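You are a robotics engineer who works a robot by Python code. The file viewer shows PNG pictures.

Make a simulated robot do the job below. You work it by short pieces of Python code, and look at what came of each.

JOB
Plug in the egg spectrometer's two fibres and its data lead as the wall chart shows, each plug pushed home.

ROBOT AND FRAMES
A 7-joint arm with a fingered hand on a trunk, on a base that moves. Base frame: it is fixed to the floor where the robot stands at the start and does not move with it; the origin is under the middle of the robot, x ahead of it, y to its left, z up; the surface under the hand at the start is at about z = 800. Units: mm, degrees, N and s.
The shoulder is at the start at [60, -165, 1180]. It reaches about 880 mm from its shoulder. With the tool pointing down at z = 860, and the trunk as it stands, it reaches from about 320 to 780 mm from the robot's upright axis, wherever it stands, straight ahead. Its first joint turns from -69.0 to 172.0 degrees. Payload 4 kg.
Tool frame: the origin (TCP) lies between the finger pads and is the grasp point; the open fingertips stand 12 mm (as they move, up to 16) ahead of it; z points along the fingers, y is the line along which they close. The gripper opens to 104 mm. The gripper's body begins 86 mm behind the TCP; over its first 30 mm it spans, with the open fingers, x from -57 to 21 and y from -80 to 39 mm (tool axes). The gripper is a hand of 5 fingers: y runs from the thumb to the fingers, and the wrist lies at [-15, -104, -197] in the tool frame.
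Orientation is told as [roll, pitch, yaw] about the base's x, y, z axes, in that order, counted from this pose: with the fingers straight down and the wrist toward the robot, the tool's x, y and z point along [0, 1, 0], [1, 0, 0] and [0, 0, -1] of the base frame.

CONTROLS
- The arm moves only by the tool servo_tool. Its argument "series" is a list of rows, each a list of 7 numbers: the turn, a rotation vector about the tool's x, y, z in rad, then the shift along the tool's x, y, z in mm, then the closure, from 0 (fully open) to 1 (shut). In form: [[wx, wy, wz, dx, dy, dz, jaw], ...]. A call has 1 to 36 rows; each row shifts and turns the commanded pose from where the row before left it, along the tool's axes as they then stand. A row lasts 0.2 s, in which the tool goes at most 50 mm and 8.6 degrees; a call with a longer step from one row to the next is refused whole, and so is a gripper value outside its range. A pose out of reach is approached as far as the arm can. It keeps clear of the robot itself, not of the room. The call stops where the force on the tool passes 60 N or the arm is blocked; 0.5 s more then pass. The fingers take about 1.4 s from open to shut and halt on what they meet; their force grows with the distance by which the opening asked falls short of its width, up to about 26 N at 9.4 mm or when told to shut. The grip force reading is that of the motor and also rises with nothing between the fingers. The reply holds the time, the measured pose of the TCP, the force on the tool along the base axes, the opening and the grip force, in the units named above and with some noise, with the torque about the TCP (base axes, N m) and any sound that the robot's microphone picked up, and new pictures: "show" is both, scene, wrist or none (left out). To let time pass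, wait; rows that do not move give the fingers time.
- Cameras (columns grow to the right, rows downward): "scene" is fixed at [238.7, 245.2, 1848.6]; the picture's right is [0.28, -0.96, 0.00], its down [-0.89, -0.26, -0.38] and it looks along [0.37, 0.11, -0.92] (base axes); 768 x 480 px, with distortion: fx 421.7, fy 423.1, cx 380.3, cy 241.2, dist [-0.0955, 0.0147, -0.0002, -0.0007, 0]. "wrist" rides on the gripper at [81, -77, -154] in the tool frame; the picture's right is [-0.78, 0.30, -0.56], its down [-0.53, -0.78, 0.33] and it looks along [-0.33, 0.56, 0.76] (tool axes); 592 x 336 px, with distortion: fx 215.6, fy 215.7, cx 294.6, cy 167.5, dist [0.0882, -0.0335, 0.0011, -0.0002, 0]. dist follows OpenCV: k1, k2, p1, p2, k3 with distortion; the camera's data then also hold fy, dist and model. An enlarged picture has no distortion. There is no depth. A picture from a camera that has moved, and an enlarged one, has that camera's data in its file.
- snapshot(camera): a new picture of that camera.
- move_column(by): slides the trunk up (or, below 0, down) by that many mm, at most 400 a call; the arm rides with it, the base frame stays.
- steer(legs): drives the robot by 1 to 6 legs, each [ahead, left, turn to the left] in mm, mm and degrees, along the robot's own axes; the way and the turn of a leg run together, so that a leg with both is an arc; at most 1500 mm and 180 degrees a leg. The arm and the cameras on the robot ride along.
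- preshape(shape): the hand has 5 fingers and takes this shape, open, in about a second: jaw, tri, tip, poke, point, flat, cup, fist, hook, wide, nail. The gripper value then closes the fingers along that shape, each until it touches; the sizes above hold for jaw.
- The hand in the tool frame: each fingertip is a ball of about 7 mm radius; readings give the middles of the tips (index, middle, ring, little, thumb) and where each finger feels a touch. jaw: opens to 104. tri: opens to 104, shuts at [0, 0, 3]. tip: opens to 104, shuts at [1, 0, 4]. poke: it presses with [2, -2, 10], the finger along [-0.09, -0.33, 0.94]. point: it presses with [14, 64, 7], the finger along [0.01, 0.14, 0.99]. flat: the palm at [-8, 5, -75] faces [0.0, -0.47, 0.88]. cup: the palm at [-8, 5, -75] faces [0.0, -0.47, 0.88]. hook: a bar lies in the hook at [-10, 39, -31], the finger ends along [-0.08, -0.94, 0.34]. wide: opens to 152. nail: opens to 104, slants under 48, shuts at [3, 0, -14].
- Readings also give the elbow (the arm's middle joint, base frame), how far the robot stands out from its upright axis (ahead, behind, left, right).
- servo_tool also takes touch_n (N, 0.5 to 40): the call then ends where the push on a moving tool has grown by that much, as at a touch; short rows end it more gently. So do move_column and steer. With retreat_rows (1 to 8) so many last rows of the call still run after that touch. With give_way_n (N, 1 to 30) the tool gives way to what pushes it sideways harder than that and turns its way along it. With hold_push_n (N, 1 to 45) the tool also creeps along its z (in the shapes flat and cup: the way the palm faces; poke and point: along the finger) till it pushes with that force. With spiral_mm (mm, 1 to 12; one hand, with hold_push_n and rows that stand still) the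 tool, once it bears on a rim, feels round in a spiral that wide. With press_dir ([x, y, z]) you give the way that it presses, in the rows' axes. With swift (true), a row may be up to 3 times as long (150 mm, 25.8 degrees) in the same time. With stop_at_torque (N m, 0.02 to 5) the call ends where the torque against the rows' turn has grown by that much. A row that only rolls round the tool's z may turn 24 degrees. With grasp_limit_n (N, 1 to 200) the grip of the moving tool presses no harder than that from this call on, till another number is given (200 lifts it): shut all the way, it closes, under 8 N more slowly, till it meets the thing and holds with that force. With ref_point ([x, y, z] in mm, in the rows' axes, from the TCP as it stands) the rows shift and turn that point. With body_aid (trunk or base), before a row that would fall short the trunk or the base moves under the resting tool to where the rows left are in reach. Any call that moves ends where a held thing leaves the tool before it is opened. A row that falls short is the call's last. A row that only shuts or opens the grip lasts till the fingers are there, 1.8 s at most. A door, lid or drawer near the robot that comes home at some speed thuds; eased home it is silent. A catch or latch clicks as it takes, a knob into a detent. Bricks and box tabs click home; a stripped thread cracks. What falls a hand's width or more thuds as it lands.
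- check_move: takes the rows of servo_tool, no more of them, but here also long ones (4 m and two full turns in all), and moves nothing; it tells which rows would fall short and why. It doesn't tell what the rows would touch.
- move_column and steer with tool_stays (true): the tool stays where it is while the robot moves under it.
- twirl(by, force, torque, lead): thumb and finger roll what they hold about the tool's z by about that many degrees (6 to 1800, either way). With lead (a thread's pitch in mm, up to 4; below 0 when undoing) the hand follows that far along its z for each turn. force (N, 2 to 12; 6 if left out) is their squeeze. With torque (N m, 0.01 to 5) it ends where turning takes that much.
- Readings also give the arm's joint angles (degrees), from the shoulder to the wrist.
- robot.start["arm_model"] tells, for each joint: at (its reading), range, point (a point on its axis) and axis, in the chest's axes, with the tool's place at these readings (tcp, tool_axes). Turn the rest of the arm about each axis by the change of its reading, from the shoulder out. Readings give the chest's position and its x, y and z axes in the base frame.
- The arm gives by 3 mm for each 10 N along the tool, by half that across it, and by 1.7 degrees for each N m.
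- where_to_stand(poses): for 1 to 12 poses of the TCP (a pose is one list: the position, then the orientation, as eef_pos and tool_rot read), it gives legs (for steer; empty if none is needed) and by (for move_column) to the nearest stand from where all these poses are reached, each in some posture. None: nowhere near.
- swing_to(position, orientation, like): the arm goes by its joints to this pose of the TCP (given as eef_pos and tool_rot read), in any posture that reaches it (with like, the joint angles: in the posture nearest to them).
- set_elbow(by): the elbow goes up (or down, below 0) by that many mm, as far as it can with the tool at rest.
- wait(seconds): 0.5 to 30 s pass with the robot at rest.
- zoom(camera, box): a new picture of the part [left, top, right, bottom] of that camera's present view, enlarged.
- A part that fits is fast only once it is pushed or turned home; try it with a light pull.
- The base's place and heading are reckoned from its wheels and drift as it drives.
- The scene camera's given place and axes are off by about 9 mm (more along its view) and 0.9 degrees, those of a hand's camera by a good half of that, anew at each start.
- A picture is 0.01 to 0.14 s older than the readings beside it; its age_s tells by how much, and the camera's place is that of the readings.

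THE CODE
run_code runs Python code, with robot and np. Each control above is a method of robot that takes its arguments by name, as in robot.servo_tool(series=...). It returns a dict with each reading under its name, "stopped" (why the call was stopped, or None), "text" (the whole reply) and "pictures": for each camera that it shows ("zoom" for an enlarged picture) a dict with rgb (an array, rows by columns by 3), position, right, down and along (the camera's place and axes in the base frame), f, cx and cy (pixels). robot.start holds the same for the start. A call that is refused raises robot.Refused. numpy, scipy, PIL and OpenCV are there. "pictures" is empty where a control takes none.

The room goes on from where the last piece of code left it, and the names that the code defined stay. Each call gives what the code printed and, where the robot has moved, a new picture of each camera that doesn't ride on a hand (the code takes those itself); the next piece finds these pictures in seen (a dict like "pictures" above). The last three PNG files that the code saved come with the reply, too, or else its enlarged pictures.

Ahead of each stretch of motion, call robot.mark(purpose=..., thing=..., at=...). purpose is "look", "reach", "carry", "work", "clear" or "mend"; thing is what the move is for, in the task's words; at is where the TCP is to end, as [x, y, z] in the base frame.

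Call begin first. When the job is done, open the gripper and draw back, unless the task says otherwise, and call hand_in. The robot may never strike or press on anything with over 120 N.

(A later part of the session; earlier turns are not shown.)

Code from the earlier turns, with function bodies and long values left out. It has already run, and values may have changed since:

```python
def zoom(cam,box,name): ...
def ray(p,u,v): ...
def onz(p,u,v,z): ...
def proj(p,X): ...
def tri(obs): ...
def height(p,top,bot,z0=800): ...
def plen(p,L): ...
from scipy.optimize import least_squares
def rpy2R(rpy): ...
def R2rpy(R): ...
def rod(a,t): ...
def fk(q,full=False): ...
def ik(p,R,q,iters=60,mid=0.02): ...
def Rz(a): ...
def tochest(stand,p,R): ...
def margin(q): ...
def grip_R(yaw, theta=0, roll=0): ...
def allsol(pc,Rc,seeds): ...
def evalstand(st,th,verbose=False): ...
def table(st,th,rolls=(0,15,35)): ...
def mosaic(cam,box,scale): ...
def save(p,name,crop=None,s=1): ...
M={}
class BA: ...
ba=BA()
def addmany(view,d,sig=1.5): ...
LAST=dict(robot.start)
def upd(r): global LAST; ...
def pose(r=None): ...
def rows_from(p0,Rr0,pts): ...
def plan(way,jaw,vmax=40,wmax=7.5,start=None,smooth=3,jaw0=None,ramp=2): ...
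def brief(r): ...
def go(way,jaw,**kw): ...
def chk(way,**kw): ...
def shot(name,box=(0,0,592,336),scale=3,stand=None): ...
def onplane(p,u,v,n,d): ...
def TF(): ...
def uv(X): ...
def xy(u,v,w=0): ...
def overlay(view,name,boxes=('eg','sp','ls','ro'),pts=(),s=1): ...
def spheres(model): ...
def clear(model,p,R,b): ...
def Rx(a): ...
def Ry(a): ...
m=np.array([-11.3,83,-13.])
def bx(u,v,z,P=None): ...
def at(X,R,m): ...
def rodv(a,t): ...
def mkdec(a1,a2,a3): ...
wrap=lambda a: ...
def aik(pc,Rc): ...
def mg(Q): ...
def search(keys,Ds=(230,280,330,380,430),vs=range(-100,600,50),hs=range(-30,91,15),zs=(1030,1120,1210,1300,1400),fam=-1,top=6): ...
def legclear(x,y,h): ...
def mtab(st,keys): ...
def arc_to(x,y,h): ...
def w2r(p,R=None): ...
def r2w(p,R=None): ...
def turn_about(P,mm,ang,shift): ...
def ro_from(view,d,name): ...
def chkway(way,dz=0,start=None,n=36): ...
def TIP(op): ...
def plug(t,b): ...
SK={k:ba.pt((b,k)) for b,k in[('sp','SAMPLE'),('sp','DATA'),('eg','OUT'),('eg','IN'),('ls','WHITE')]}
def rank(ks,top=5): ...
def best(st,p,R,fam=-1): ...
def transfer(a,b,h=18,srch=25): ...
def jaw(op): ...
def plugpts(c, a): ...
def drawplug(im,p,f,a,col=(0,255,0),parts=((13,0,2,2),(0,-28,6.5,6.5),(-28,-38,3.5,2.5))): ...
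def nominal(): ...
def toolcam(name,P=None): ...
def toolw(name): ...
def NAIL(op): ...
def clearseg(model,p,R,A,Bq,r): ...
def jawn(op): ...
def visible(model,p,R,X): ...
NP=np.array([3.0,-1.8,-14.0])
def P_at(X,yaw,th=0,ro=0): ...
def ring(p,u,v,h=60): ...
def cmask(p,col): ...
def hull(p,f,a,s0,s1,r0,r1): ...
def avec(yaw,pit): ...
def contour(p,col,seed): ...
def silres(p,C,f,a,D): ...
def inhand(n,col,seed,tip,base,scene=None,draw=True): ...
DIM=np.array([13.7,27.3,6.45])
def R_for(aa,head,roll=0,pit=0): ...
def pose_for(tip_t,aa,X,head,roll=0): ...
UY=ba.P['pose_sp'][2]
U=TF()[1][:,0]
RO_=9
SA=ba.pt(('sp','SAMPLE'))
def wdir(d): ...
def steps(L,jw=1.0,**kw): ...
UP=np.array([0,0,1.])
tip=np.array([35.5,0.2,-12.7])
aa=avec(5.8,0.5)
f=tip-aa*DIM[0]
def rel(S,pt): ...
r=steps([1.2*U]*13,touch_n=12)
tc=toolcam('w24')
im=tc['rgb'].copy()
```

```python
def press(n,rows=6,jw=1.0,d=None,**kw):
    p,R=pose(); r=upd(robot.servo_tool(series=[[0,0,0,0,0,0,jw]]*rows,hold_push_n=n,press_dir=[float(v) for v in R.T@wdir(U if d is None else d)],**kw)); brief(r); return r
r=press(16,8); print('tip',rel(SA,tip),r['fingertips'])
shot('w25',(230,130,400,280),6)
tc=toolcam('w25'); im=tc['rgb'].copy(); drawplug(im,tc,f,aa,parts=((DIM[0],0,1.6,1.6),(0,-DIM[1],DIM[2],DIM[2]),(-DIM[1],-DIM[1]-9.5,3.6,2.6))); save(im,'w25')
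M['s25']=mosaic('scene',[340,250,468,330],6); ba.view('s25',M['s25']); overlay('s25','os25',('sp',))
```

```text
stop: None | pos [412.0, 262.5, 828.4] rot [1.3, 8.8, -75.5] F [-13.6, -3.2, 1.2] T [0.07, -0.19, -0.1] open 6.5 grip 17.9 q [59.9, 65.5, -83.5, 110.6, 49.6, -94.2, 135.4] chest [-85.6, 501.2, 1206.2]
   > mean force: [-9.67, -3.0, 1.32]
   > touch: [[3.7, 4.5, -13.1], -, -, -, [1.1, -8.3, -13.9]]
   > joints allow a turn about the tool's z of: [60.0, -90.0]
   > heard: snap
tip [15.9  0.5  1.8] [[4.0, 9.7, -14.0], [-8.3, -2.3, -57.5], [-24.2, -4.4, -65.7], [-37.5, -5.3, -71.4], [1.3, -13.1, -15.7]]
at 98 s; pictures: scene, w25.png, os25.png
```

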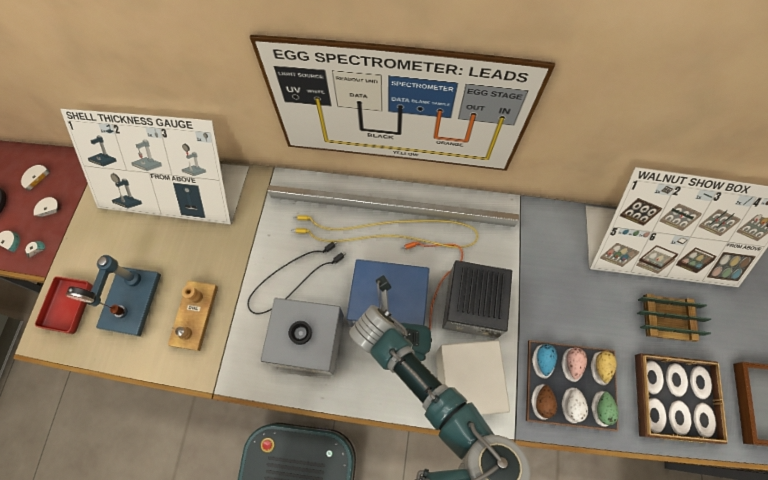

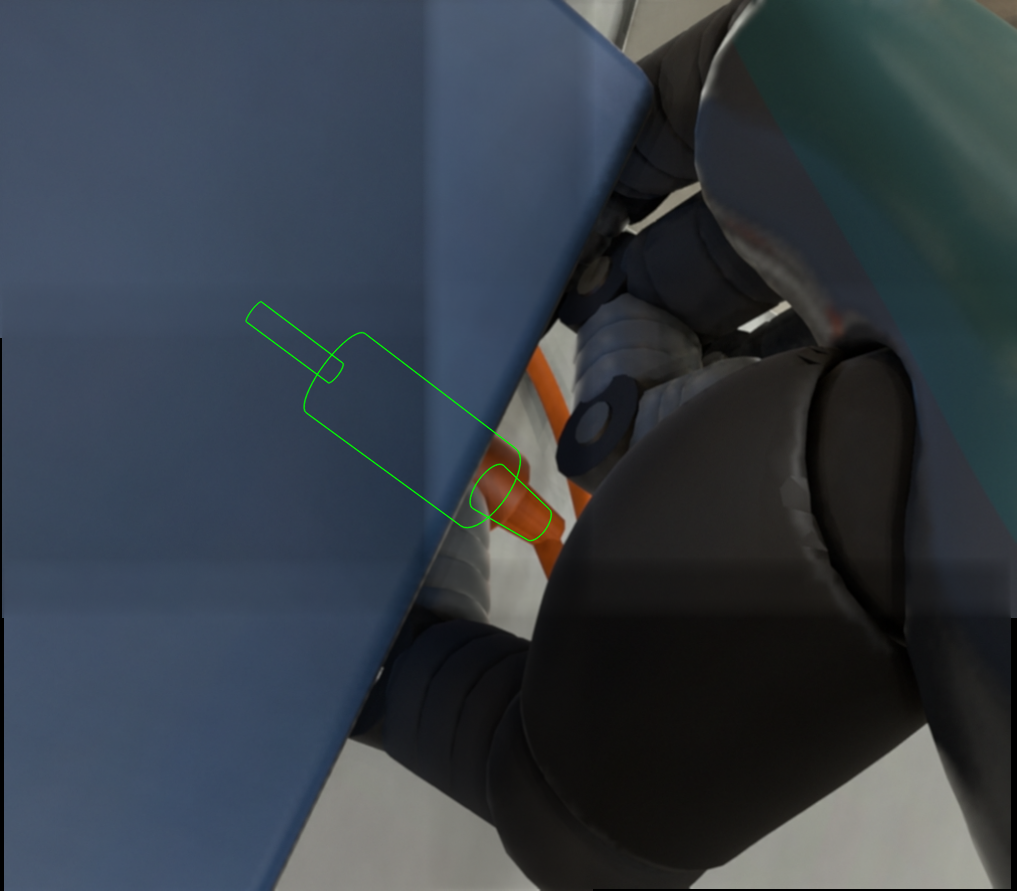

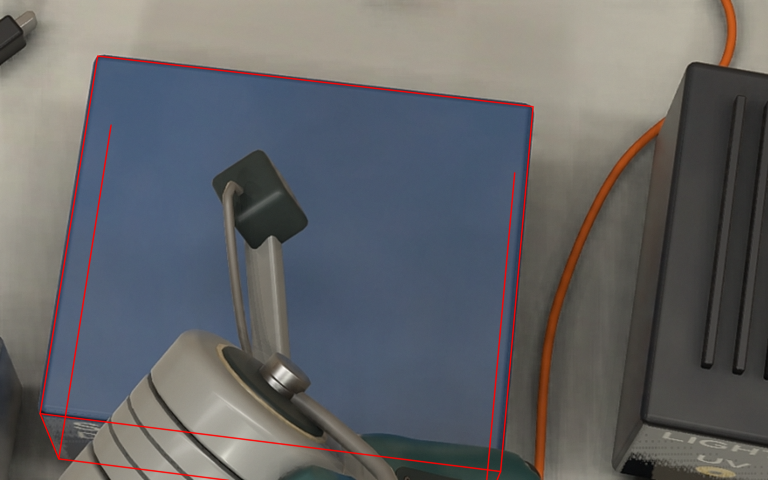

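```python
r=steps([-2*U]*3+[-1.2*U]+[0*U]*3); print('tip',rel(SA,tip))
```

```text
stop: None | pos [411.4, 261.9, 830.4] rot [1.5, 8.8, -75.3] F [-2.0, -0.4, 0.1] T [-0.01, -0.01, -0.01] open 6.4 grip 17.9 q [59.6, 66.3, -83.3, 111.7, 49.3, -94.1, 135.7] chest [-83.6, 502.4, 1206.7]
   > mean force: [-2.05, -0.83, 0.0]
   > touch: [[2.9, 4.5, -13.2], -, -, -, [2.3, -8.7, -14.1]]
   > joints allow a turn about the tool's z of: [50.0, -90.0]
tip [15.2  0.1  3.9]
at 99 s; pictures: scene
```

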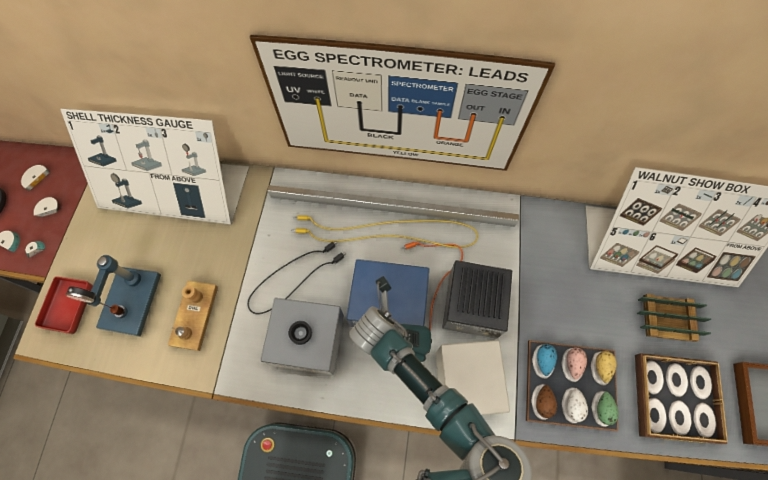

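```python
r=steps([-1.5*U]*2+[0*U]*3); print('tip',rel(SA,tip))
held=r['ft_force'][0]>1.0 and rel(SA,tip)[0]>13
print('held',held)
if held:
    robot.mark(purpose='clear',thing='orange fibre',at=[float(v) for v in pose()[0]+[-8,0,90]])
    r=steps([1.5*U,0*U,0*U],jawn(23))
    p,R=r2w(*pose()); X0=p+R@NP
    go([w2r(p-4*U+[0,0,35],R),w2r(*P_at(X0-12*U+[0,0,90],30,0,3))],jawn(23),vmax=28)
    M['s26']=mosaic('scene',[340,205,520,370],4); ba.view('s26',M['s26']); save(M['s26'],'s26')
```

```text
stop: None | pos [408.7, 261.8, 828.5] rot [1.5, 9.0, -75.2] F [3.8, 0.7, 0.3] T [-0.01, 0.07, 0.01] open 6.4 grip 17.7 q [59.4, 66.5, -83.3, 112.2, 49.1, -94.1, 135.9] chest [-82.2, 503.0, 1206.1]
   > mean force: [3.61, -0.13, -0.13]
   > touch: [[2.8, 4.3, -12.8], -, -, -, [3.0, -8.3, -14.2]]
   > joints allow a turn about the tool's z of: [50.0, -90.0]
tip [12.5  0.4  2. ]
held False
at 100 s; pictures: scene
```

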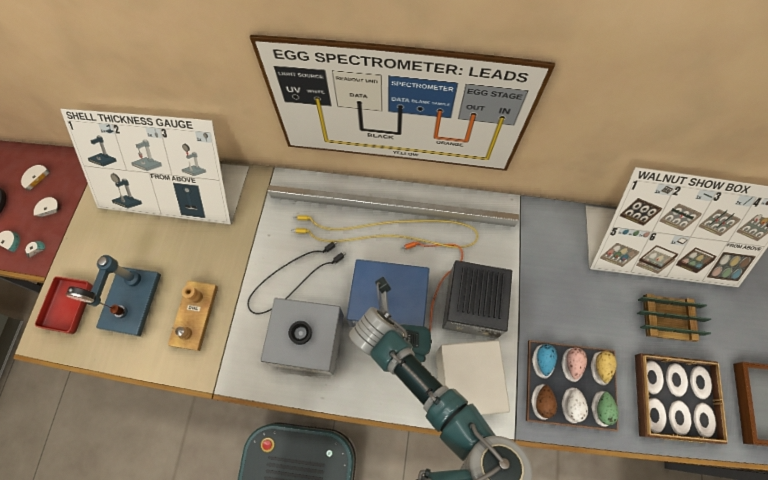

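```python
robot.mark(purpose='clear',thing='orange fibre',at=[float(v) for v in pose()[0]+[-8,0,90]])
p,R=pose(); d_=R.T@wdir(U)
r=upd(robot.servo_tool(series=[[0,0,0,*map(float,2.2*d_),1.0],[0,0,0,0,0,0,jawn(23)]])); brief(r)
p,R=r2w(*pose()); X0=p+R@NP
go([w2r(p-4*U+[0,0,40],R),w2r(*P_at(xy(-30,-150,125),45,0,3)),w2r(*P_at(xy(140,-140,125),110,0,0))],jawn(24),vmax=32)
M['s26']=mosaic('scene',[340,205,520,370],4); ba.view('s26',M['s26']); save(M['s26'],'s26')
zoom('scene',[390,310,454,350],'z10')
shot('w26',(130,80,400,270),4); ba.view('w26',M['w26'],stand=2)
```

```text
stop: None | pos [410.4, 261.5, 828.1] rot [1.3, 8.9, -75.3] F [-0.4, -0.3, -1.1] T [-0.01, 0.01, -0.02] open 23.1 grip 0.1 q [59.4, 66.3, -83.3, 111.9, 49.1, -94.1, 135.8] chest [-82.8, 502.1, 1208.0]
   > joints allow a turn about the tool's z of: [50.0, -90.0]
stop: None | pos [571.2, 293.2, 910.2] rot [-0.1, -0.4, 19.9] F [0.4, -0.3, -0.2] T [0.05, 0.0, -0.02] open 24.0 grip 0.1 q [70.9, 66.5, -81.0, 91.0, 69.3, -45.9, 20.9] chest [-82.5, 502.8, 1207.6]
   > joints allow a turn about the tool's z of: [170.0, -110.0]
   rows 16 err [ 0.   2.1 -2.3] [ 0.  -0.4 -0.2]
at 106 s; pictures: scene, s26.png, z10.png, w26.png
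```

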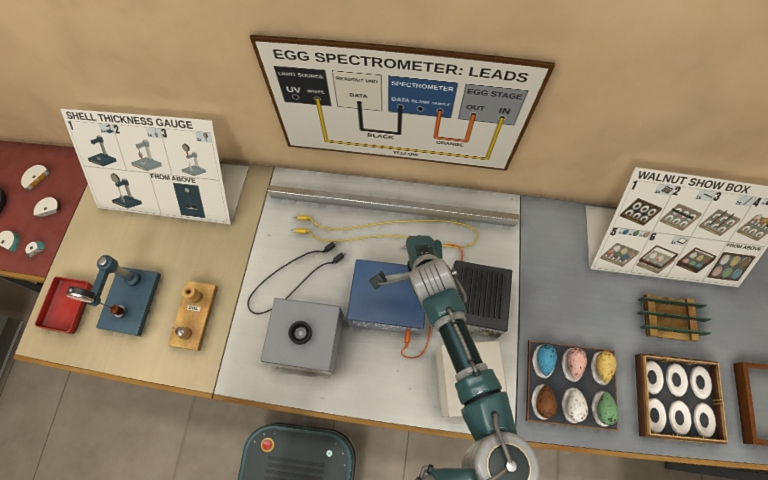

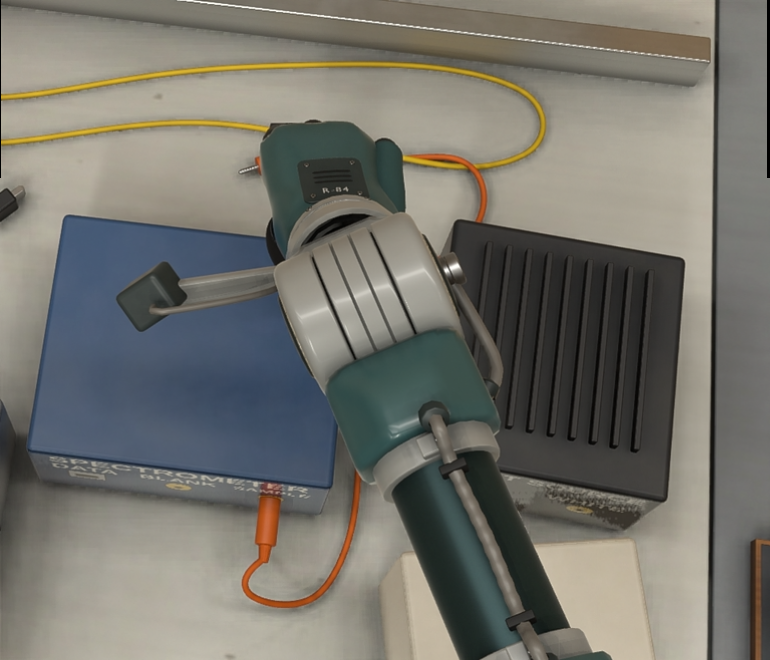

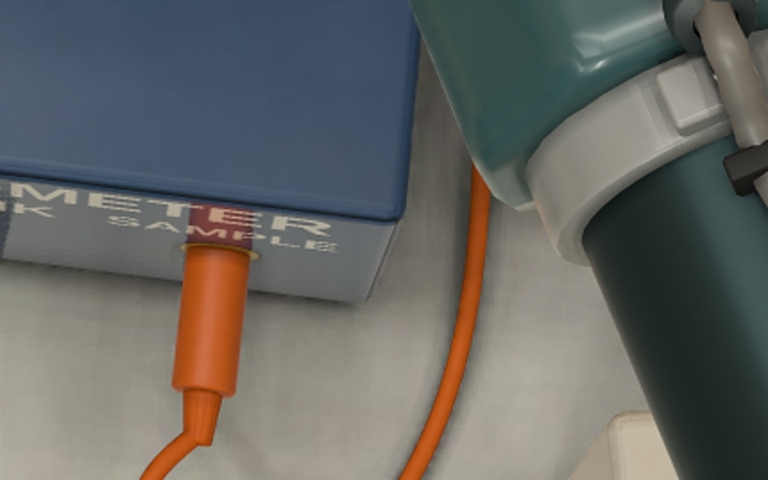

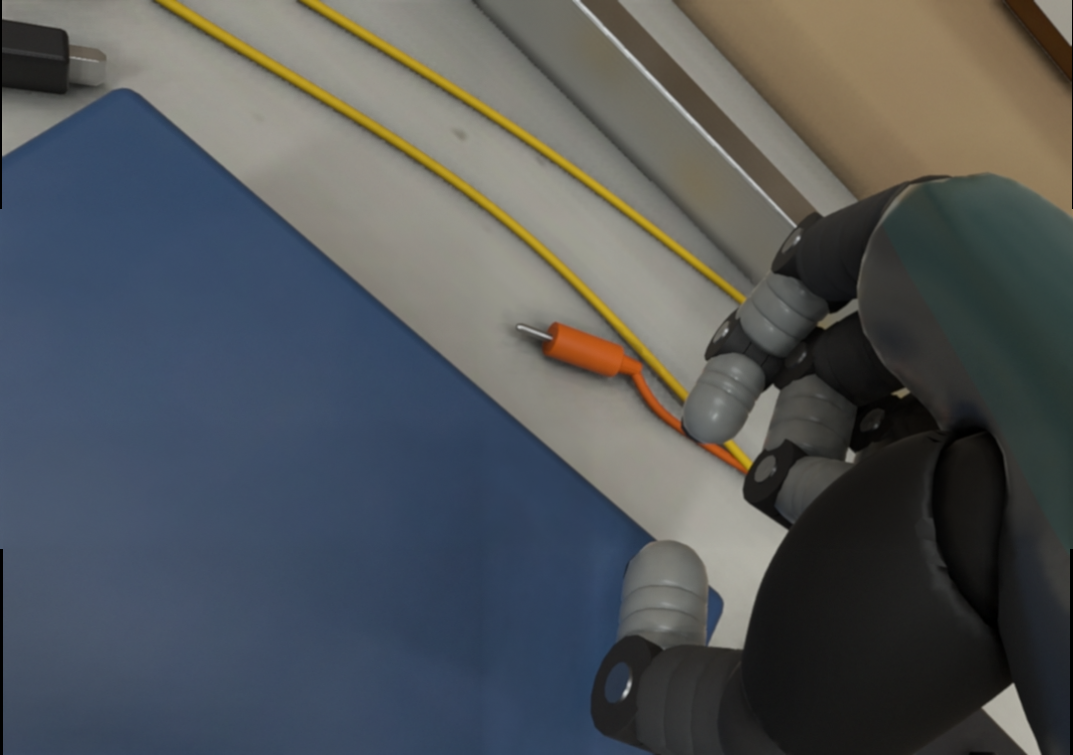

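```python
ba.add('w26','m2',460,134,1.5); ba.add('w26',('sp','tBL'),124,85,3); ba.add('w26',('sp','tBR'),727,601,3); ba.solve()
def ontable(n,col,seed,tip,base,draw=True):
    p=ba.camd(n); C=contour(p,col,seed); zt=ba.P['zt'][0]+DIM[2]; T=onz(p,*tip,zt); Bq=onz(p,*base,zt); C=C[np.linalg.norm(C-seed,axis=1)<1.9*np.linalg.norm(np.array(seed)-base)]
    def rf(x):
        f=np.r_[x[:2],zt]; aa=avec(x[2],0); return np.r_[silres(p,C,f,aa,DIM),2*(proj(p,f+aa*DIM[0])-tip),2*(proj(p,f)-base)]
    x=np.r_[Bq[:2],np.degrees(np.arctan2(*(T-Bq)[1::-1]))]
    for fs in(5,2,1): x=least_squares(rf,x,loss='cauchy',f_scale=fs).x
    f=np.r_[x[:2],zt]; aa=avec(x[2],0); print('front',f,'heading',round(x[2],1),'uv',uv(f))
    if draw:
        im=p['rgb'].copy(); drawplug(im,p,f,aa,parts=((DIM[0],0,1.6,1.6),(0,-DIM[1],DIM[2],DIM[2]),(-DIM[1],-DIM[1]-9.5,3.6,2.6)))
        u,v=seed; save(im,'ot',crop=(max(0,u-160),max(0,v-120),u+160,v+120),s=2.5)
    return f,aa,x[2]
f1,a1,y1=ontable('w26','o',(585,350),(516,326),(552,338))
p=ba.camd('w26'); Rp=grip_R(y1)
for q in[(550,262),(580,290),(610,318),(640,350),(670,381),(740,455)]: print(Rp.T@(onz(p,*q,ba.P['zt'][0]+2)-f1))
```

```text
rms 0.69 n 222
  res ('w0', ('ro', 'bFR')) [-9.3 -0.7]
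front [648.7 327.9 807.9] heading 124.4 uv [ 227.2 -114.4    6.5]
[ 3.6 33.3  4.5]
[-10.4  26.6   4.5]
[-24.8  19.7   4.5]
[-39.6  11.    4.5]
[-54.6   2.6   4.5]
[-90.8 -18.4   4.5]
at 106 s; pictures: ot.png
```

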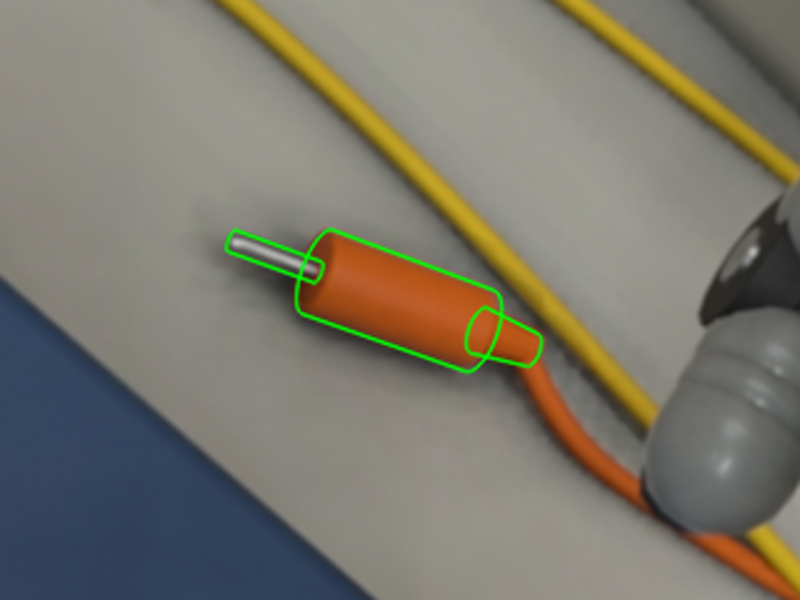

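```python
NP=np.array([3.1,-1.7,-14.5])
def grasp_pose(fw,aw,head,back=17.5,dy=0,th=0,ro=0):
    R=grip_R(head,th,ro); X=fw-back*aw+R[:,1]*dy; X=np.r_[X[:2],ba.P['zt'][0]+6.6]; return (X-R@NP,R)
Pg=grasp_pose(f1,a1,y1,dy=-1); print(Pg[0],[clear(NAIL(22),*Pg,b) for b in('sp','ls')])
way=[w2r(Pg[0]+[-6,-3,100],Pg[1]),w2r(Pg[0]+[0,0,18],Pg[1])]
rows,pts=plan(way,jawn(22),vmax=26); print([clear(NAIL(22),*r2w(pp,RR),'sp')[0] for pp,RR,j in pts])
r=chk(way+[w2r(*Pg)])
if 'every row' in r['text']:
    robot.mark(purpose='reach',thing='orange fibre',at=[float(v) for v in w2r(Pg[0])])
    go(way,jawn(24),vmax=26); print(LAST['fingertips'])
    shot('w27',(210,130,370,280),6); ba.view('w27',M['w27'],stand=2)
    pp=ba.camd('w27'); im=pp['rgb'].copy(); drawplug(im,pp,f1,a1); save(im,'w27')
```

```text
[660.9 311.3 793.5] [(21.3, 7), (38.0, 7)]
[27.3, 24.5, 25.4, 26.7, 28.2, 29.7, 27.7, 28.6, 29.2]
7 rows: every row is in reach
fingertips at the last pose, as now bent (base frame): [[676.0, 329.0, 810.0], [663.0, 306.0, 843.0], [670.0, 291.0, 852.0], [676.0, 281.0, 858.0], [644.0, 306.0, 811.0]]
stop: None | pos [660.7, 315.8, 814.2] rot [0.0, 0.3, 34.7] F [-0.3, 0.5, -0.2] T [0.02, 0.0, -0.02] open 24.0 grip 0.1 q [65.8, 42.9, -78.0, 48.4, 97.2, -40.8, -29.1] chest [-82.3, 502.2, 1206.9]
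   > joints allow a turn about the tool's z of: [10.0, -20.0]
   rows 9 err [-2.  -0.7  2.7] [-0.2  0.2  0.1]
[[3.0, 20.1, -14.2], [-8.7, -3.7, -46.8], [-25.1, -6.9, -56.0], [-36.9, -7.6, -62.5], [2.3, -19.7, -15.3]]
at 109 s; pictures: scene, w27.png
```

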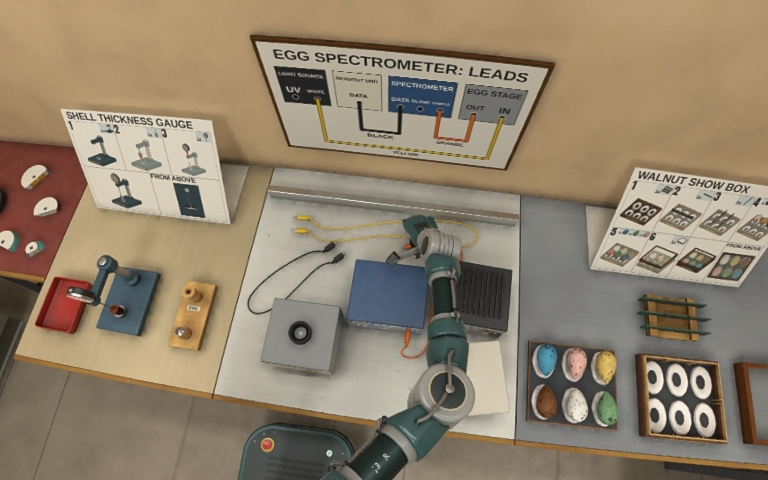

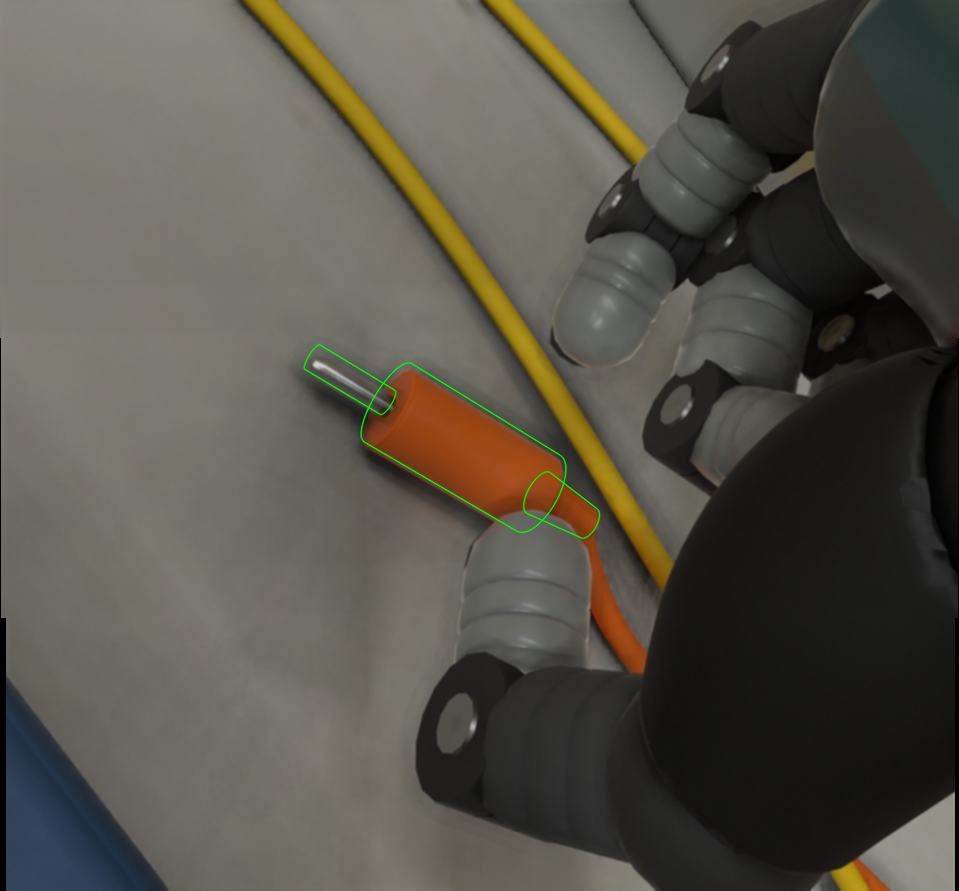

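```python
def finish_pick(Pg,op,lift=14,force=18):
    p,R=pose(); tg,Rt=w2r(*Pg)
    go([(np.r_[tg[:2],tg[2]+9],Rt),(tg+[0,0,1.8],Rt)],jawn(op),vmax=6,ramp=0,touch_n=3)
    if LAST['stopped']: return False
    r=upd(robot.servo_tool(series=[[0,0,0,0,0,0,jawn(op)]]*5,hold_push_n=3)); brief(r); print(r['fingertips'])
    return True
def close_lift(force=18):
    r=upd(robot.servo_tool(series=[[0,0,0,0,0,0,1.0]]*2,hold_push_n=3,grasp_limit_n=5)); brief(r); print(r['fingertips'])
    r=upd(robot.servo_tool(series=[[0,0,0,0,0,-4,1.0],[0,0,0,0,0,-5,1.0]],grasp_limit_n=10)); brief(r)
    if r['stopped']: return False
    r=upd(robot.servo_tool(series=[[0,0,0,0,0,-5,1.0],[0,0,0,0,0,-6,1.0]],grasp_limit_n=force)); brief(r); print(r['fingertips'])
    return not r['stopped']
if finish_pick(Pg,20.5):
    shot('w28',(210,130,370,280),6)
```

```text
stop: None | pos [662.8, 315.3, 796.2] rot [-0.1, -0.2, 34.7] F [-0.6, -0.9, -0.1] T [-0.06, 0.01, -0.04] open 21.9 grip 0.0 q [63.7, 40.9, -76.4, 44.8, 98.6, -39.6, -32.8] chest [-82.4, 502.2, 1206.9]
   > joints allow a turn about the tool's z of: [10.0, -20.0]
   rows 4 err [ 0.1 -1.2  0.9] [ 0.  -0.2  0.1]
stop: None | pos [663.0, 315.8, 795.7] rot [-0.1, -0.4, 34.7] F [0.9, 0.5, 4.3] T [0.06, -0.06, 0.0] open 21.0 grip 0.0 q [63.5, 40.8, -76.1, 44.6, 98.7, -39.3, -33.1] chest [-82.7, 503.2, 1206.6]
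   > mean force: [0.56, 0.15, 2.83]
   > joints allow a turn about the tool's z of: [10.0, -20.0]
[[2.4, 17.9, -14.4], [-8.7, -3.7, -46.8], [-26.2, -7.8, -55.4], [-36.7, -8.4, -60.9], [2.1, -17.8, -14.6]]
at 112 s; pictures: scene, w28.png
```

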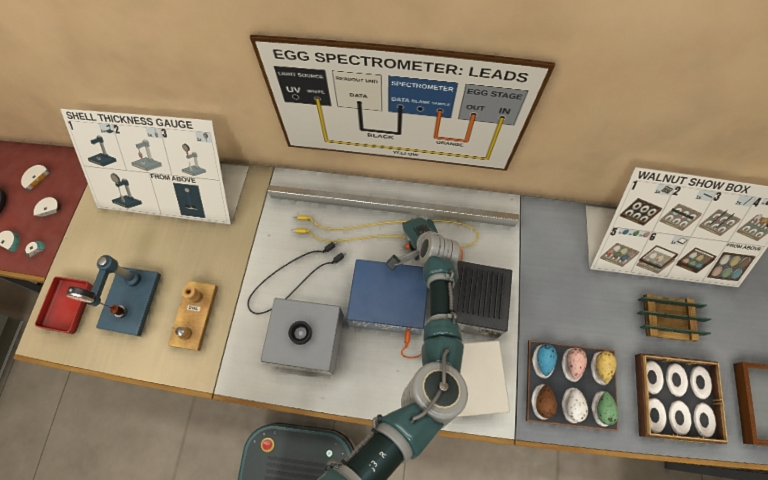

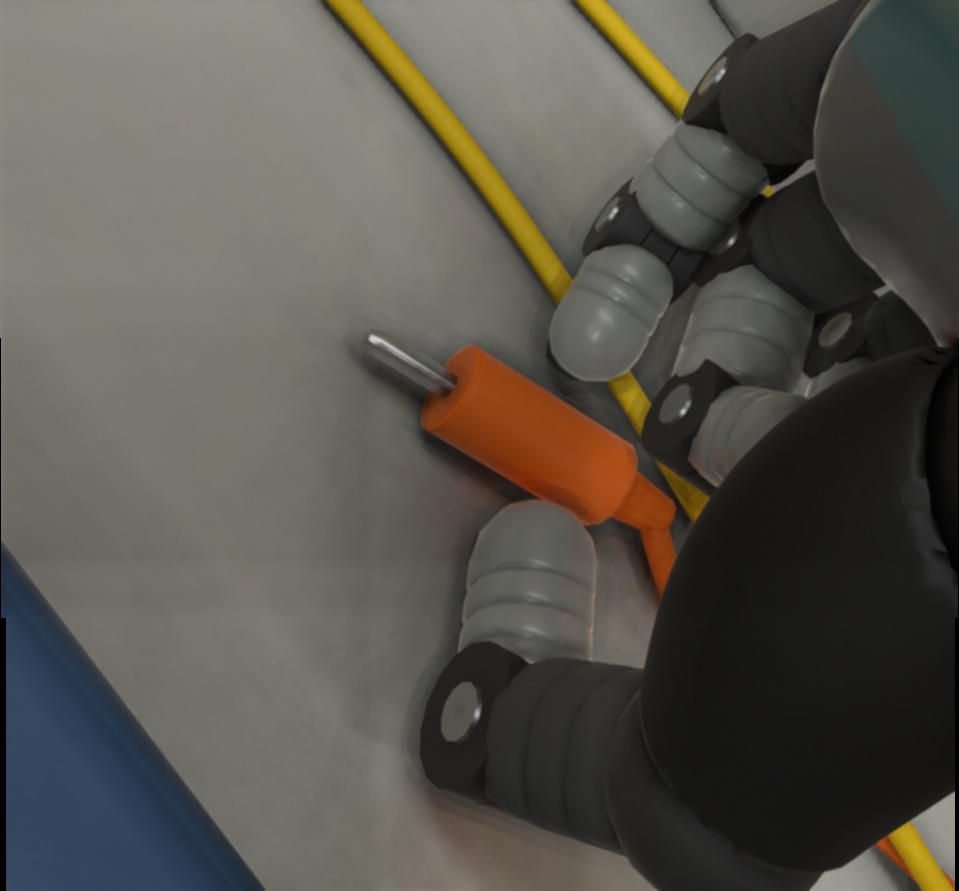

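```python
r=upd(robot.servo_tool(series=[[0,0,0,0,0,-3,jawn(21)],[0,0,0,0,-2.2,0,jawn(17.5)],[0,0,0,0,0,1,jawn(17.5)],[0,0,0,0,0,2,jawn(17.5)]])); brief(r)
r=upd(robot.servo_tool(series=[[0,0,0,0,0,0,jawn(17.5)]]*5,hold_push_n=3)); brief(r); print(r['fingertips'])
shot('w29',(210,130,370,280),6)
if r['eef_pos'][2]<795.2:
    robot.mark(purpose='carry',thing='orange fibre',at=[float(v) for v in w2r(SK['OUT']-18*U)])
    ok=close_lift(); shot('w30',(210,130,370,280),6)
```

```text
stop: None | pos [661.0, 313.6, 795.2] rot [-0.2, 0.0, 34.8] F [-0.9, 0.7, 3.6] T [0.04, -0.02, 0.02] open 17.0 grip 0.0 q [63.5, 41.4, -76.3, 45.3, 98.1, -39.6, -32.5] chest [-82.8, 503.2, 1206.7]
   > joints allow a turn about the tool's z of: [10.0, -20.0]
stop: None | pos [661.1, 313.6, 795.4] rot [-0.2, -0.3, 34.6] F [-2.2, -1.1, 3.6] T [0.07, -0.09, 0.01] open 17.2 grip 0.1 q [63.4, 41.4, -76.1, 45.4, 98.2, -39.4, -32.5] chest [-83.0, 502.9, 1206.6]
   > mean force: [-1.56, -0.8, 3.24]
   > joints allow a turn about the tool's z of: [10.0, -20.0]
[[2.7, 15.8, -13.4], [-9.8, -2.8, -46.7], [-26.2, -7.8, -55.4], [-35.6, -7.9, -62.3], [1.7, -16.9, -16.0]]
at 115 s; pictures: scene, w29.png
```

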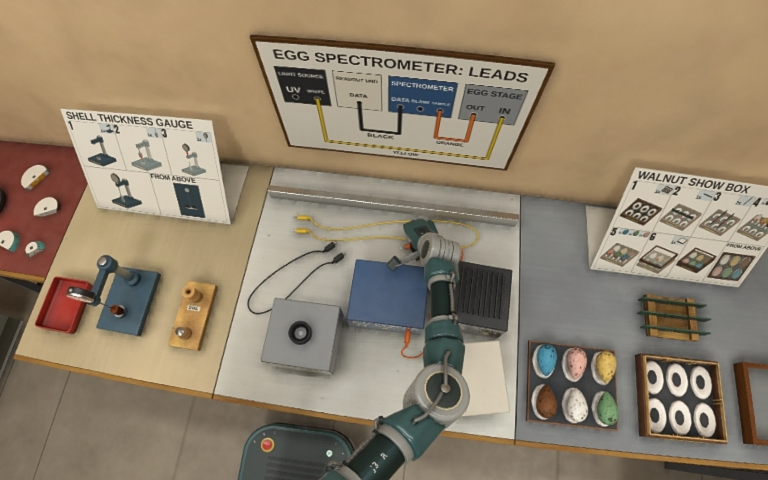

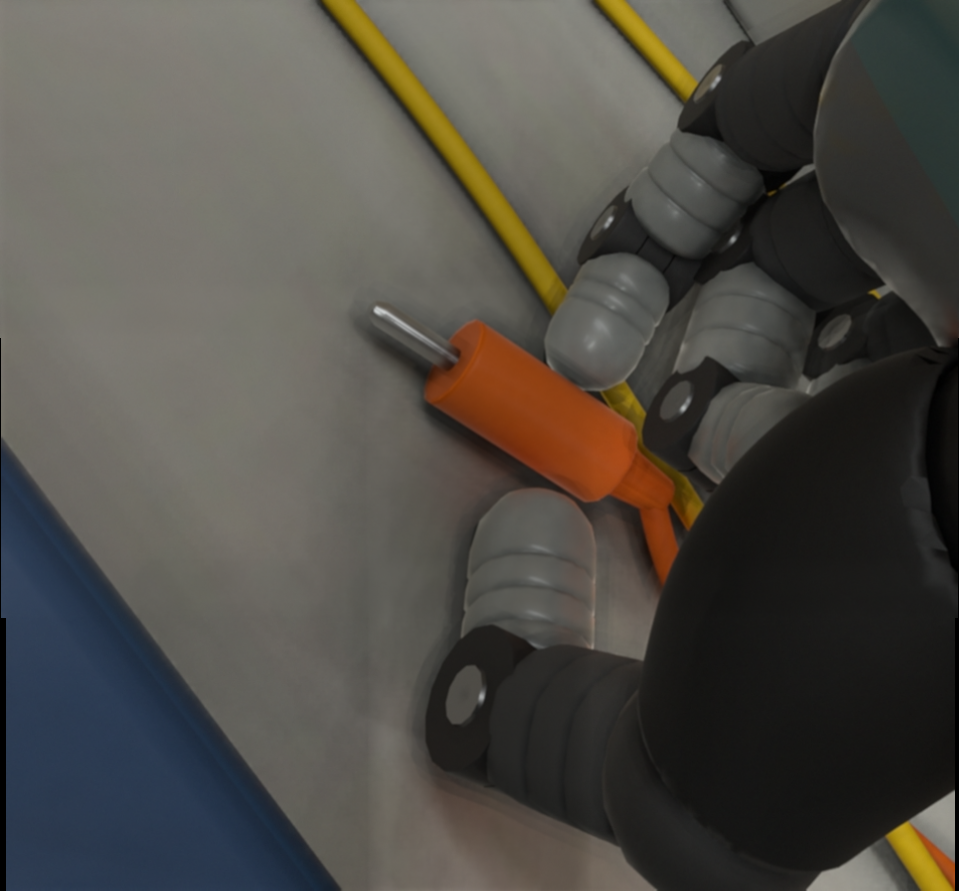

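```python
r=upd(robot.servo_tool(series=[[float(np.radians(-2.5)),0,0,0,0.2,0,jawn(17.5)]]*2+[[0,0,0,0,0,0,jawn(17.5)]]*3,hold_push_n=3,ref_point=[3,14,-7])); brief(r)
r=upd(robot.servo_tool(series=[[0,0,0,0,0,0,1.0]]*2,hold_push_n=3,grasp_limit_n=5)); brief(r); print(r['fingertips'])
shot('w30',(210,130,370,280),6)
```

```text
stop: None | pos [661.1, 314.5, 793.7] rot [-0.2, -5.1, 34.7] F [-1.3, 0.0, 4.1] T [0.0, -0.03, 0.02] open 17.7 grip 0.0 q [60.3, 43.7, -73.3, 49.0, 100.1, -34.6, -35.1] chest [-82.7, 503.0, 1206.6]
   > mean force: [-0.39, -0.25, 3.13]
   > touch: [-, -, -, -, [3.2, -17.8, -5.9]]
   > joints allow a turn about the tool's z of: [0.0, -20.0]
stop: None | pos [661.6, 314.4, 793.4] rot [-0.3, -5.2, 34.6] F [2.3, 1.4, 3.3] T [0.01, 0.02, 0.0] open 9.1 grip 4.7 q [60.3, 43.6, -73.3, 48.9, 100.1, -34.5, -35.1] chest [-82.4, 503.1, 1206.6]
   > mean force: [1.99, 0.31, 3.09]
   > touch: [[4.0, 6.3, -12.6], -, -, -, [2.3, -6.9, -13.6]]
   > joints allow a turn about the tool's z of: [0.0, -20.0]
[[3.7, 11.9, -14.1], [-8.2, -2.7, -55.8], [-25.0, -7.4, -61.8], [-35.9, -7.1, -67.8], [1.8, -12.7, -14.7]]
at 118 s; pictures: scene, w30.png
```

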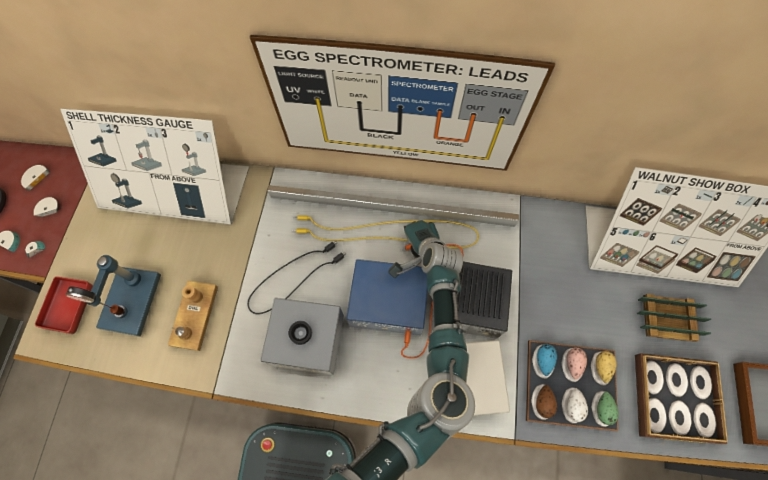

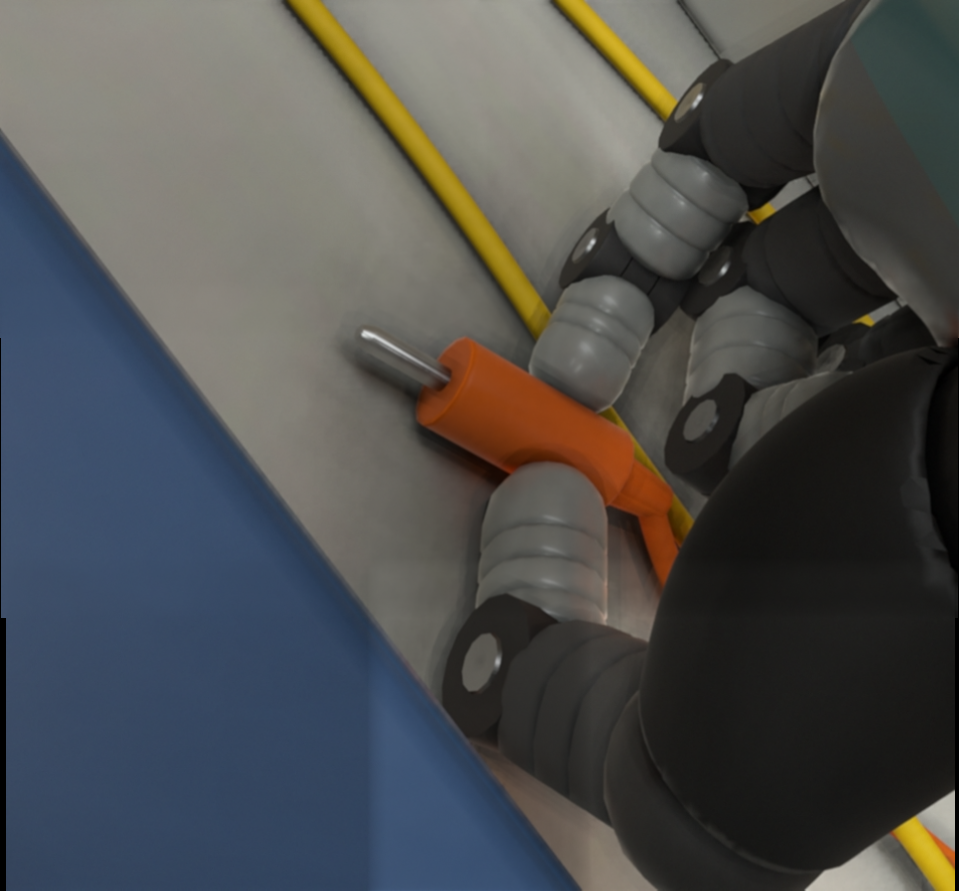

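```python
robot.mark(purpose='carry',thing='orange fibre',at=[float(v) for v in w2r(SK['OUT']-18*U)])
r=upd(robot.servo_tool(series=[[0,0,0,0,0,-4,1.0],[0,0,0,0,0,-5,1.0]],grasp_limit_n=10)); brief(r)
if not r['stopped']:
    r=upd(robot.servo_tool(series=[[0,0,0,0,0,-5,1.0],[0,0,0,0,0,-6,1.0]],grasp_limit_n=18)); brief(r); print(r['fingertips'])
shot('w31',(210,130,370,280),6)
SK={k:ba.pt((b,k)) for b,k in[('sp','SAMPLE'),('sp','DATA'),('eg','OUT'),('eg','IN'),('ls','WHITE')]}
VAR={}
VAR['y1']=[P_at([655,619,808],105)]; VAR['y2']=[P_at([617,610,808],105)]
for k,pp in (('k1',[590,519,808]),('k2',[568,487,808])): VAR[k]=[P_at(pp,-30)]
for k in('OUT','IN','WHITE'): VAR[k]=[P_at(SK[k]-52*U,9,0,ro) for ro in(15,30)]
VAR['DATA']=[P_at(SK['DATA']-45*U,9)]; VAR['RDATA']=[P_at(xy(-250,-125,38),9)]; VAR['RDATAp']=[P_at(xy(-215,-320,38),20)]
VAR['back0']=[at(xy(-90,-365,35),rpy2R([0,0,-70])@Rx(58),m)]; VAR['back1']=[at(xy(-130,-195,35),rpy2R([0,0,-81])@Rx(58),m)]
zs=(1050,1120,1190,1260,1330,1400); keys=list(VAR); GR=[]
for D in(240,270,310,360):
    for v in range(100,751,50):
        for h in range(-25,56,10):
            X=xy(-207-D,v); lc=legclear(X[0],X[1],h)
            if lc<25: continue
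            GR.append(((X[0],X[1],h),D,dict(zip(keys,mtab((X[0],X[1],h),keys)))))
rank(['k1','k2','OUT','IN','y2','DATA'],8); rank(['k1','k2','OUT','IN','y2','DATA','RDATA'],4); rank(['y1','WHITE','back0','back1','RDATAp'],4); rank(['y1','WHITE','back0','back1','RDATA'],4)
```

```text
stop: None | pos [661.1, 313.3, 802.0] rot [-0.5, -5.0, 34.8] F [0.1, 0.3, -0.3] T [-0.01, 0.0, 0.0] open 6.9 grip 9.7 q [60.9, 44.6, -73.7, 50.7, 99.0, -34.9, -33.2] chest [-82.2, 502.9, 1206.6]
   > touch: [[2.8, 5.6, -12.8], -, -, -, [3.1, -8.2, -14.5]]
   > joints allow a turn about the tool's z of: [0.0, -20.0]
stop: None | pos [659.2, 313.9, 813.1] rot [-0.3, -5.1, 34.7] F [1.4, -0.2, 0.1] T [0.02, -0.04, 0.02] open 5.7 grip 17.4 q [61.7, 45.9, -74.0, 52.8, 97.9, -35.5, -31.2] chest [-82.2, 502.9, 1206.6]
   > touch: [[2.5, 5.6, -11.7], -, -, -, [3.2, -7.3, -14.1]]
   > joints allow a turn about the tool's z of: [0.0, -30.0]
[[2.2, 8.8, -14.3], [-8.1, -2.7, -58.9], [-24.9, -5.1, -64.8], [-37.1, -6.4, -71.0], [2.9, -11.9, -16.7]]
['k1', 'k2', 'OUT', 'IN', 'y2', 'DATA']
   [-123.  876.   35.] 240 k1:24@1120 k2:30@1190 OUT:28@1260 IN:29@1260 y2:62@1190 DATA:35@1260
   [-123.  876.   25.] 240 k1:23@1120 k2:25@1120 OUT:26@1260 IN:37@1330 y2:68@1050 DATA:43@1260
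   [-145.  822.   35.] 270 k1:22@1120 k2:24@1190 OUT:23@1260 IN:32@1260 y2:65@1120 DATA:36@1190
   [-131.  926.   35.] 240 k1:20@1050 k2:25@1120 OUT:28@1260 IN:27@1260 y2:54@1050 DATA:35@1190
   [-115.  827.   35.] 240 k1:28@1190 k2:29@1190 OUT:20@1260 IN:30@1260 y2:64@1190 DATA:33@1190
   [-115.  827.   25.] 240 k1:21@1190 k2:27@1190 OUT:19@1260 IN:31@1260 y2:69@1120 DATA:39@1190
   [-153.  871.   35.] 270 k1:18@1050 k2:22@1120 OUT:30@1260 IN:31@1260 y2:61@1120 DATA:40@1260
   [-137.  773.   25.] 270 k1:19@1120 k2:24@1190 OUT:17@1260 IN:29@1330 y2:70@1120 DATA:37@1190
['k1', 'k2', 'OUT', 'IN', 'y2', 'DATA', 'RDATA']
   [-123.  876.   25.] 240 k1:23@1120 k2:25@1120 OUT:26@1260 IN:37@1330 y2:68@1050 DATA:43@1260 RDATA:27@1190
   [-115.  827.   25.] 240 k1:21@1190 k2:27@1190 OUT:19@1260 IN:31@1260 y2:69@1120 DATA:39@1190 RDATA:25@1190
   [-137.  773.   25.] 270 k1:19@1120 k2:24@1190 OUT:17@1260 IN:29@1330 y2:70@1120 DATA:37@1190 RDATA:25@1190
   [-115.  827.   15.] 240 k1:17@1120 k2:20@1120 OUT:20@1260 IN:33@1330 y2:67@1120 DATA:44@1260 RDATA:32@1260
['y1', 'WHITE', 'back0', 'back1', 'RDATAp']
   [-105.  575.   15.] 270 y1:54@1050 WHITE:60@1330 back0:34@1260 back1:47@1260 RDATAp:36@1260
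   [-75. 580.   5.] 240 y1:43@1050 WHITE:60@1330 back0:35@1260 back1:52@1400 RDATAp:34@1260
   [-105.  575.    5.] 270 y1:37@1050 WHITE:56@1330 back0:34@1260 back1:55@1330 RDATAp:38@1330
   [-75. 580.  15.] 240 y1:57@1050 WHITE:66@1330 back0:37@1260 back1:43@1260 RDATAp:32@1260
['y1', 'WHITE', 'back0', 'back1', 'RDATA']
   [-105.  575.   -5.] 270 y1:18@1050 WHITE:51@1260 back0:29@1260 back1:58@1400 RDATA:23@1330
   [-144.  569.    5.] 310 y1:19@1050 WHITE:53@1260 back0:26@1190 back1:57@1400 RDATA:17@1260
   [-113.  625.    5.] 270 y1:42@1050 WHITE:55@1260 back0:15@1120 back1:53@1330 RDATA:16@1330
   [-105.  575.    5.] 270 y1:37@1050 WHITE:56@1330 back0:34@1260 back1:55@1330 RDATA:12@1260
at 119 s; pictures: scene, w31.png
```

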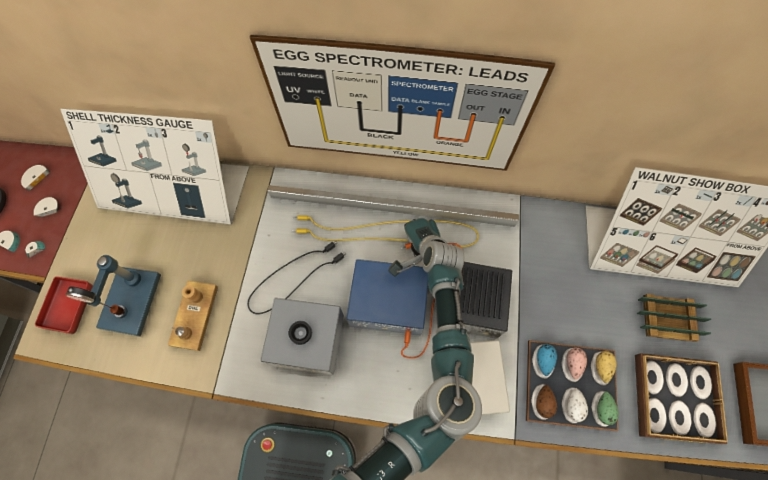

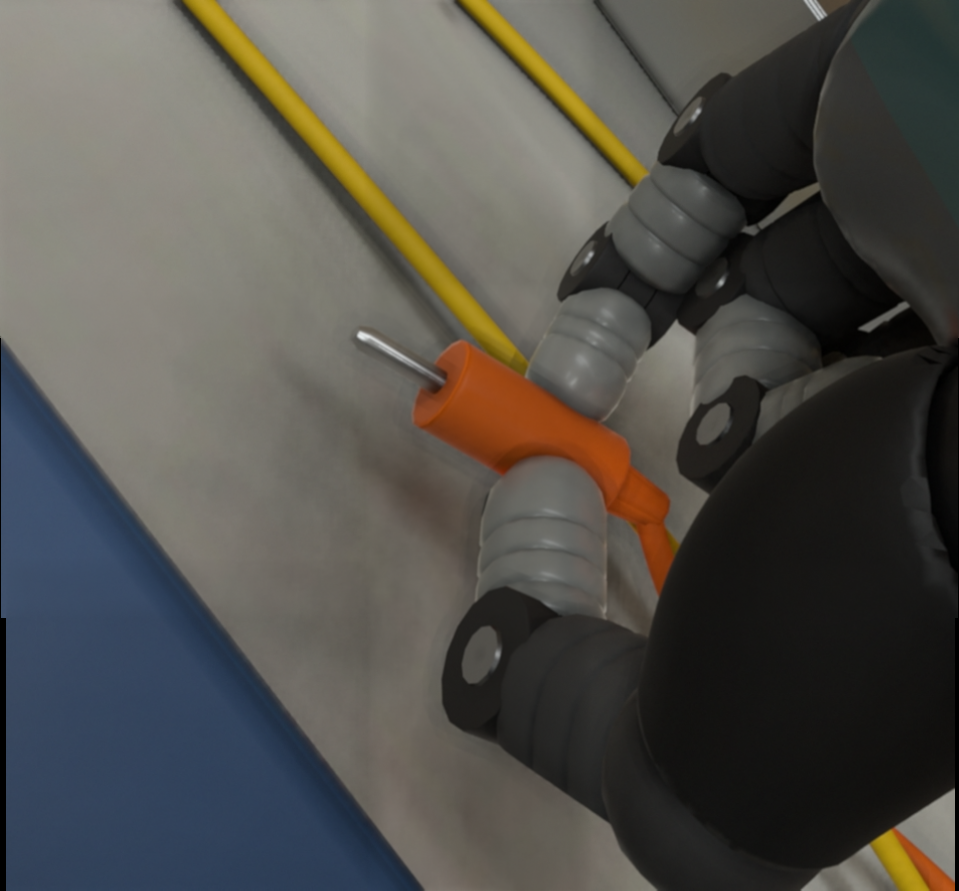

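```python
p,R=r2w(*pose()); X0=p+R@NP
wayw=[P_at(X0+[-3,0,105],120),P_at(xy(150,-195,135),105),P_at(xy(10,-195,138),90),P_at(xy(-70,-160,128),72),P_at(xy(-105,-115,78),60),P_at(xy(-125,-75,72),55)]
rows,pts=plan([w2r(*w) for w in wayw],1,vmax=28)
for pp,RR,j in pts[::2]: print(uv(r2w(pp+RR@NP)),[clear(NAIL(9),*r2w(pp,RR),b)[0] for b in('sp','ls','ro4','eg')])
r=chk([w2r(*w) for w in wayw])
for t in np.linspace(0,1,6):
    st=np.array([-82,503,10.3])*(1-t)+t*np.array([-140,840,28]); print(st,round(legclear(*st)),best((*st,1207),*w2r(*wayw[-1])))
```

```text
[ 228.4 -133.    35.2] [23.4, 45.1, 141.1, 146.9]
[ 226.9 -133.    81.4] [32.2, 77.4, 172.1, 174.4]
[ 207.2 -147.9  127.4] [47.5, 79.4, 192.9, 207.8]
[ 163.5 -179.2  134.1] [40.0, 60.1, 155.3, 213.0]
[ 110.7 -193.3  135.8] [43.2, 48.8, 104.0, 211.5]
[  55.7 -194.5  136.9] [44.8, 46.9, 55.9, 208.4]
[   1.3 -187.5  135.7] [42.3, 48.8, 33.9, 198.5]
[ -49.2 -168.1  129.1] [45.8, 71.9, 25.8, 171.7]
[ -86.8 -138.3  103.9] [59.1, 101.8, 33.3, 130.6]
[-112.7  -99.3   76.2] [73.7, 140.5, 69.2, 85.6]
[-125.  -75.   72.] [86.3, 165.9, 95.4, 64.7]
16 rows: every row is in reach
fingertips at the last pose, as now bent (base frame): [[307.0, 308.0, 872.0], [291.0, 306.0, 918.0], [279.0, 293.0, 924.0], [272.0, 284.0, 930.0], [290.0, 320.0, 875.0]]
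[-82.  503.   10.3] 57 (np.float64(1.0384755103364114), array([  76.6,   71.7, -116.4,  143. ,   24.6,  -93.3,  127.6]))
[-93.6 570.4  13.8] 56 (np.float64(2.939048902699426), array([ 41.9,  91.8, -82.4, 141.1,  21.1, -78.9, 117.3]))
[-105.2  637.8   17.4] 45 (np.float64(8.566346556406216), array([ 39.5, 106.1, -85.4, 135.4,  20.2, -60.4, 117.3]))
[-116.8  705.2   20.9] 35 (np.float64(17.245696750323106), array([  68.7,  117.9, -110. ,  126.8,   25.2,  -49.2,   99.6]))
[-128.4  772.6   24.5] 31 (np.float64(26.870048991251792), array([ 39.3, 120.1, -97.4, 115.6,  17.3, -29. , 118.8]))
[-140.  840.   28.] 66 (np.float64(25.67931332978003), array([  40.2,  121.3, -104.4,  102. ,   13.5,  -15.2,  123.2]))
at 119 s; pictures: scene
```

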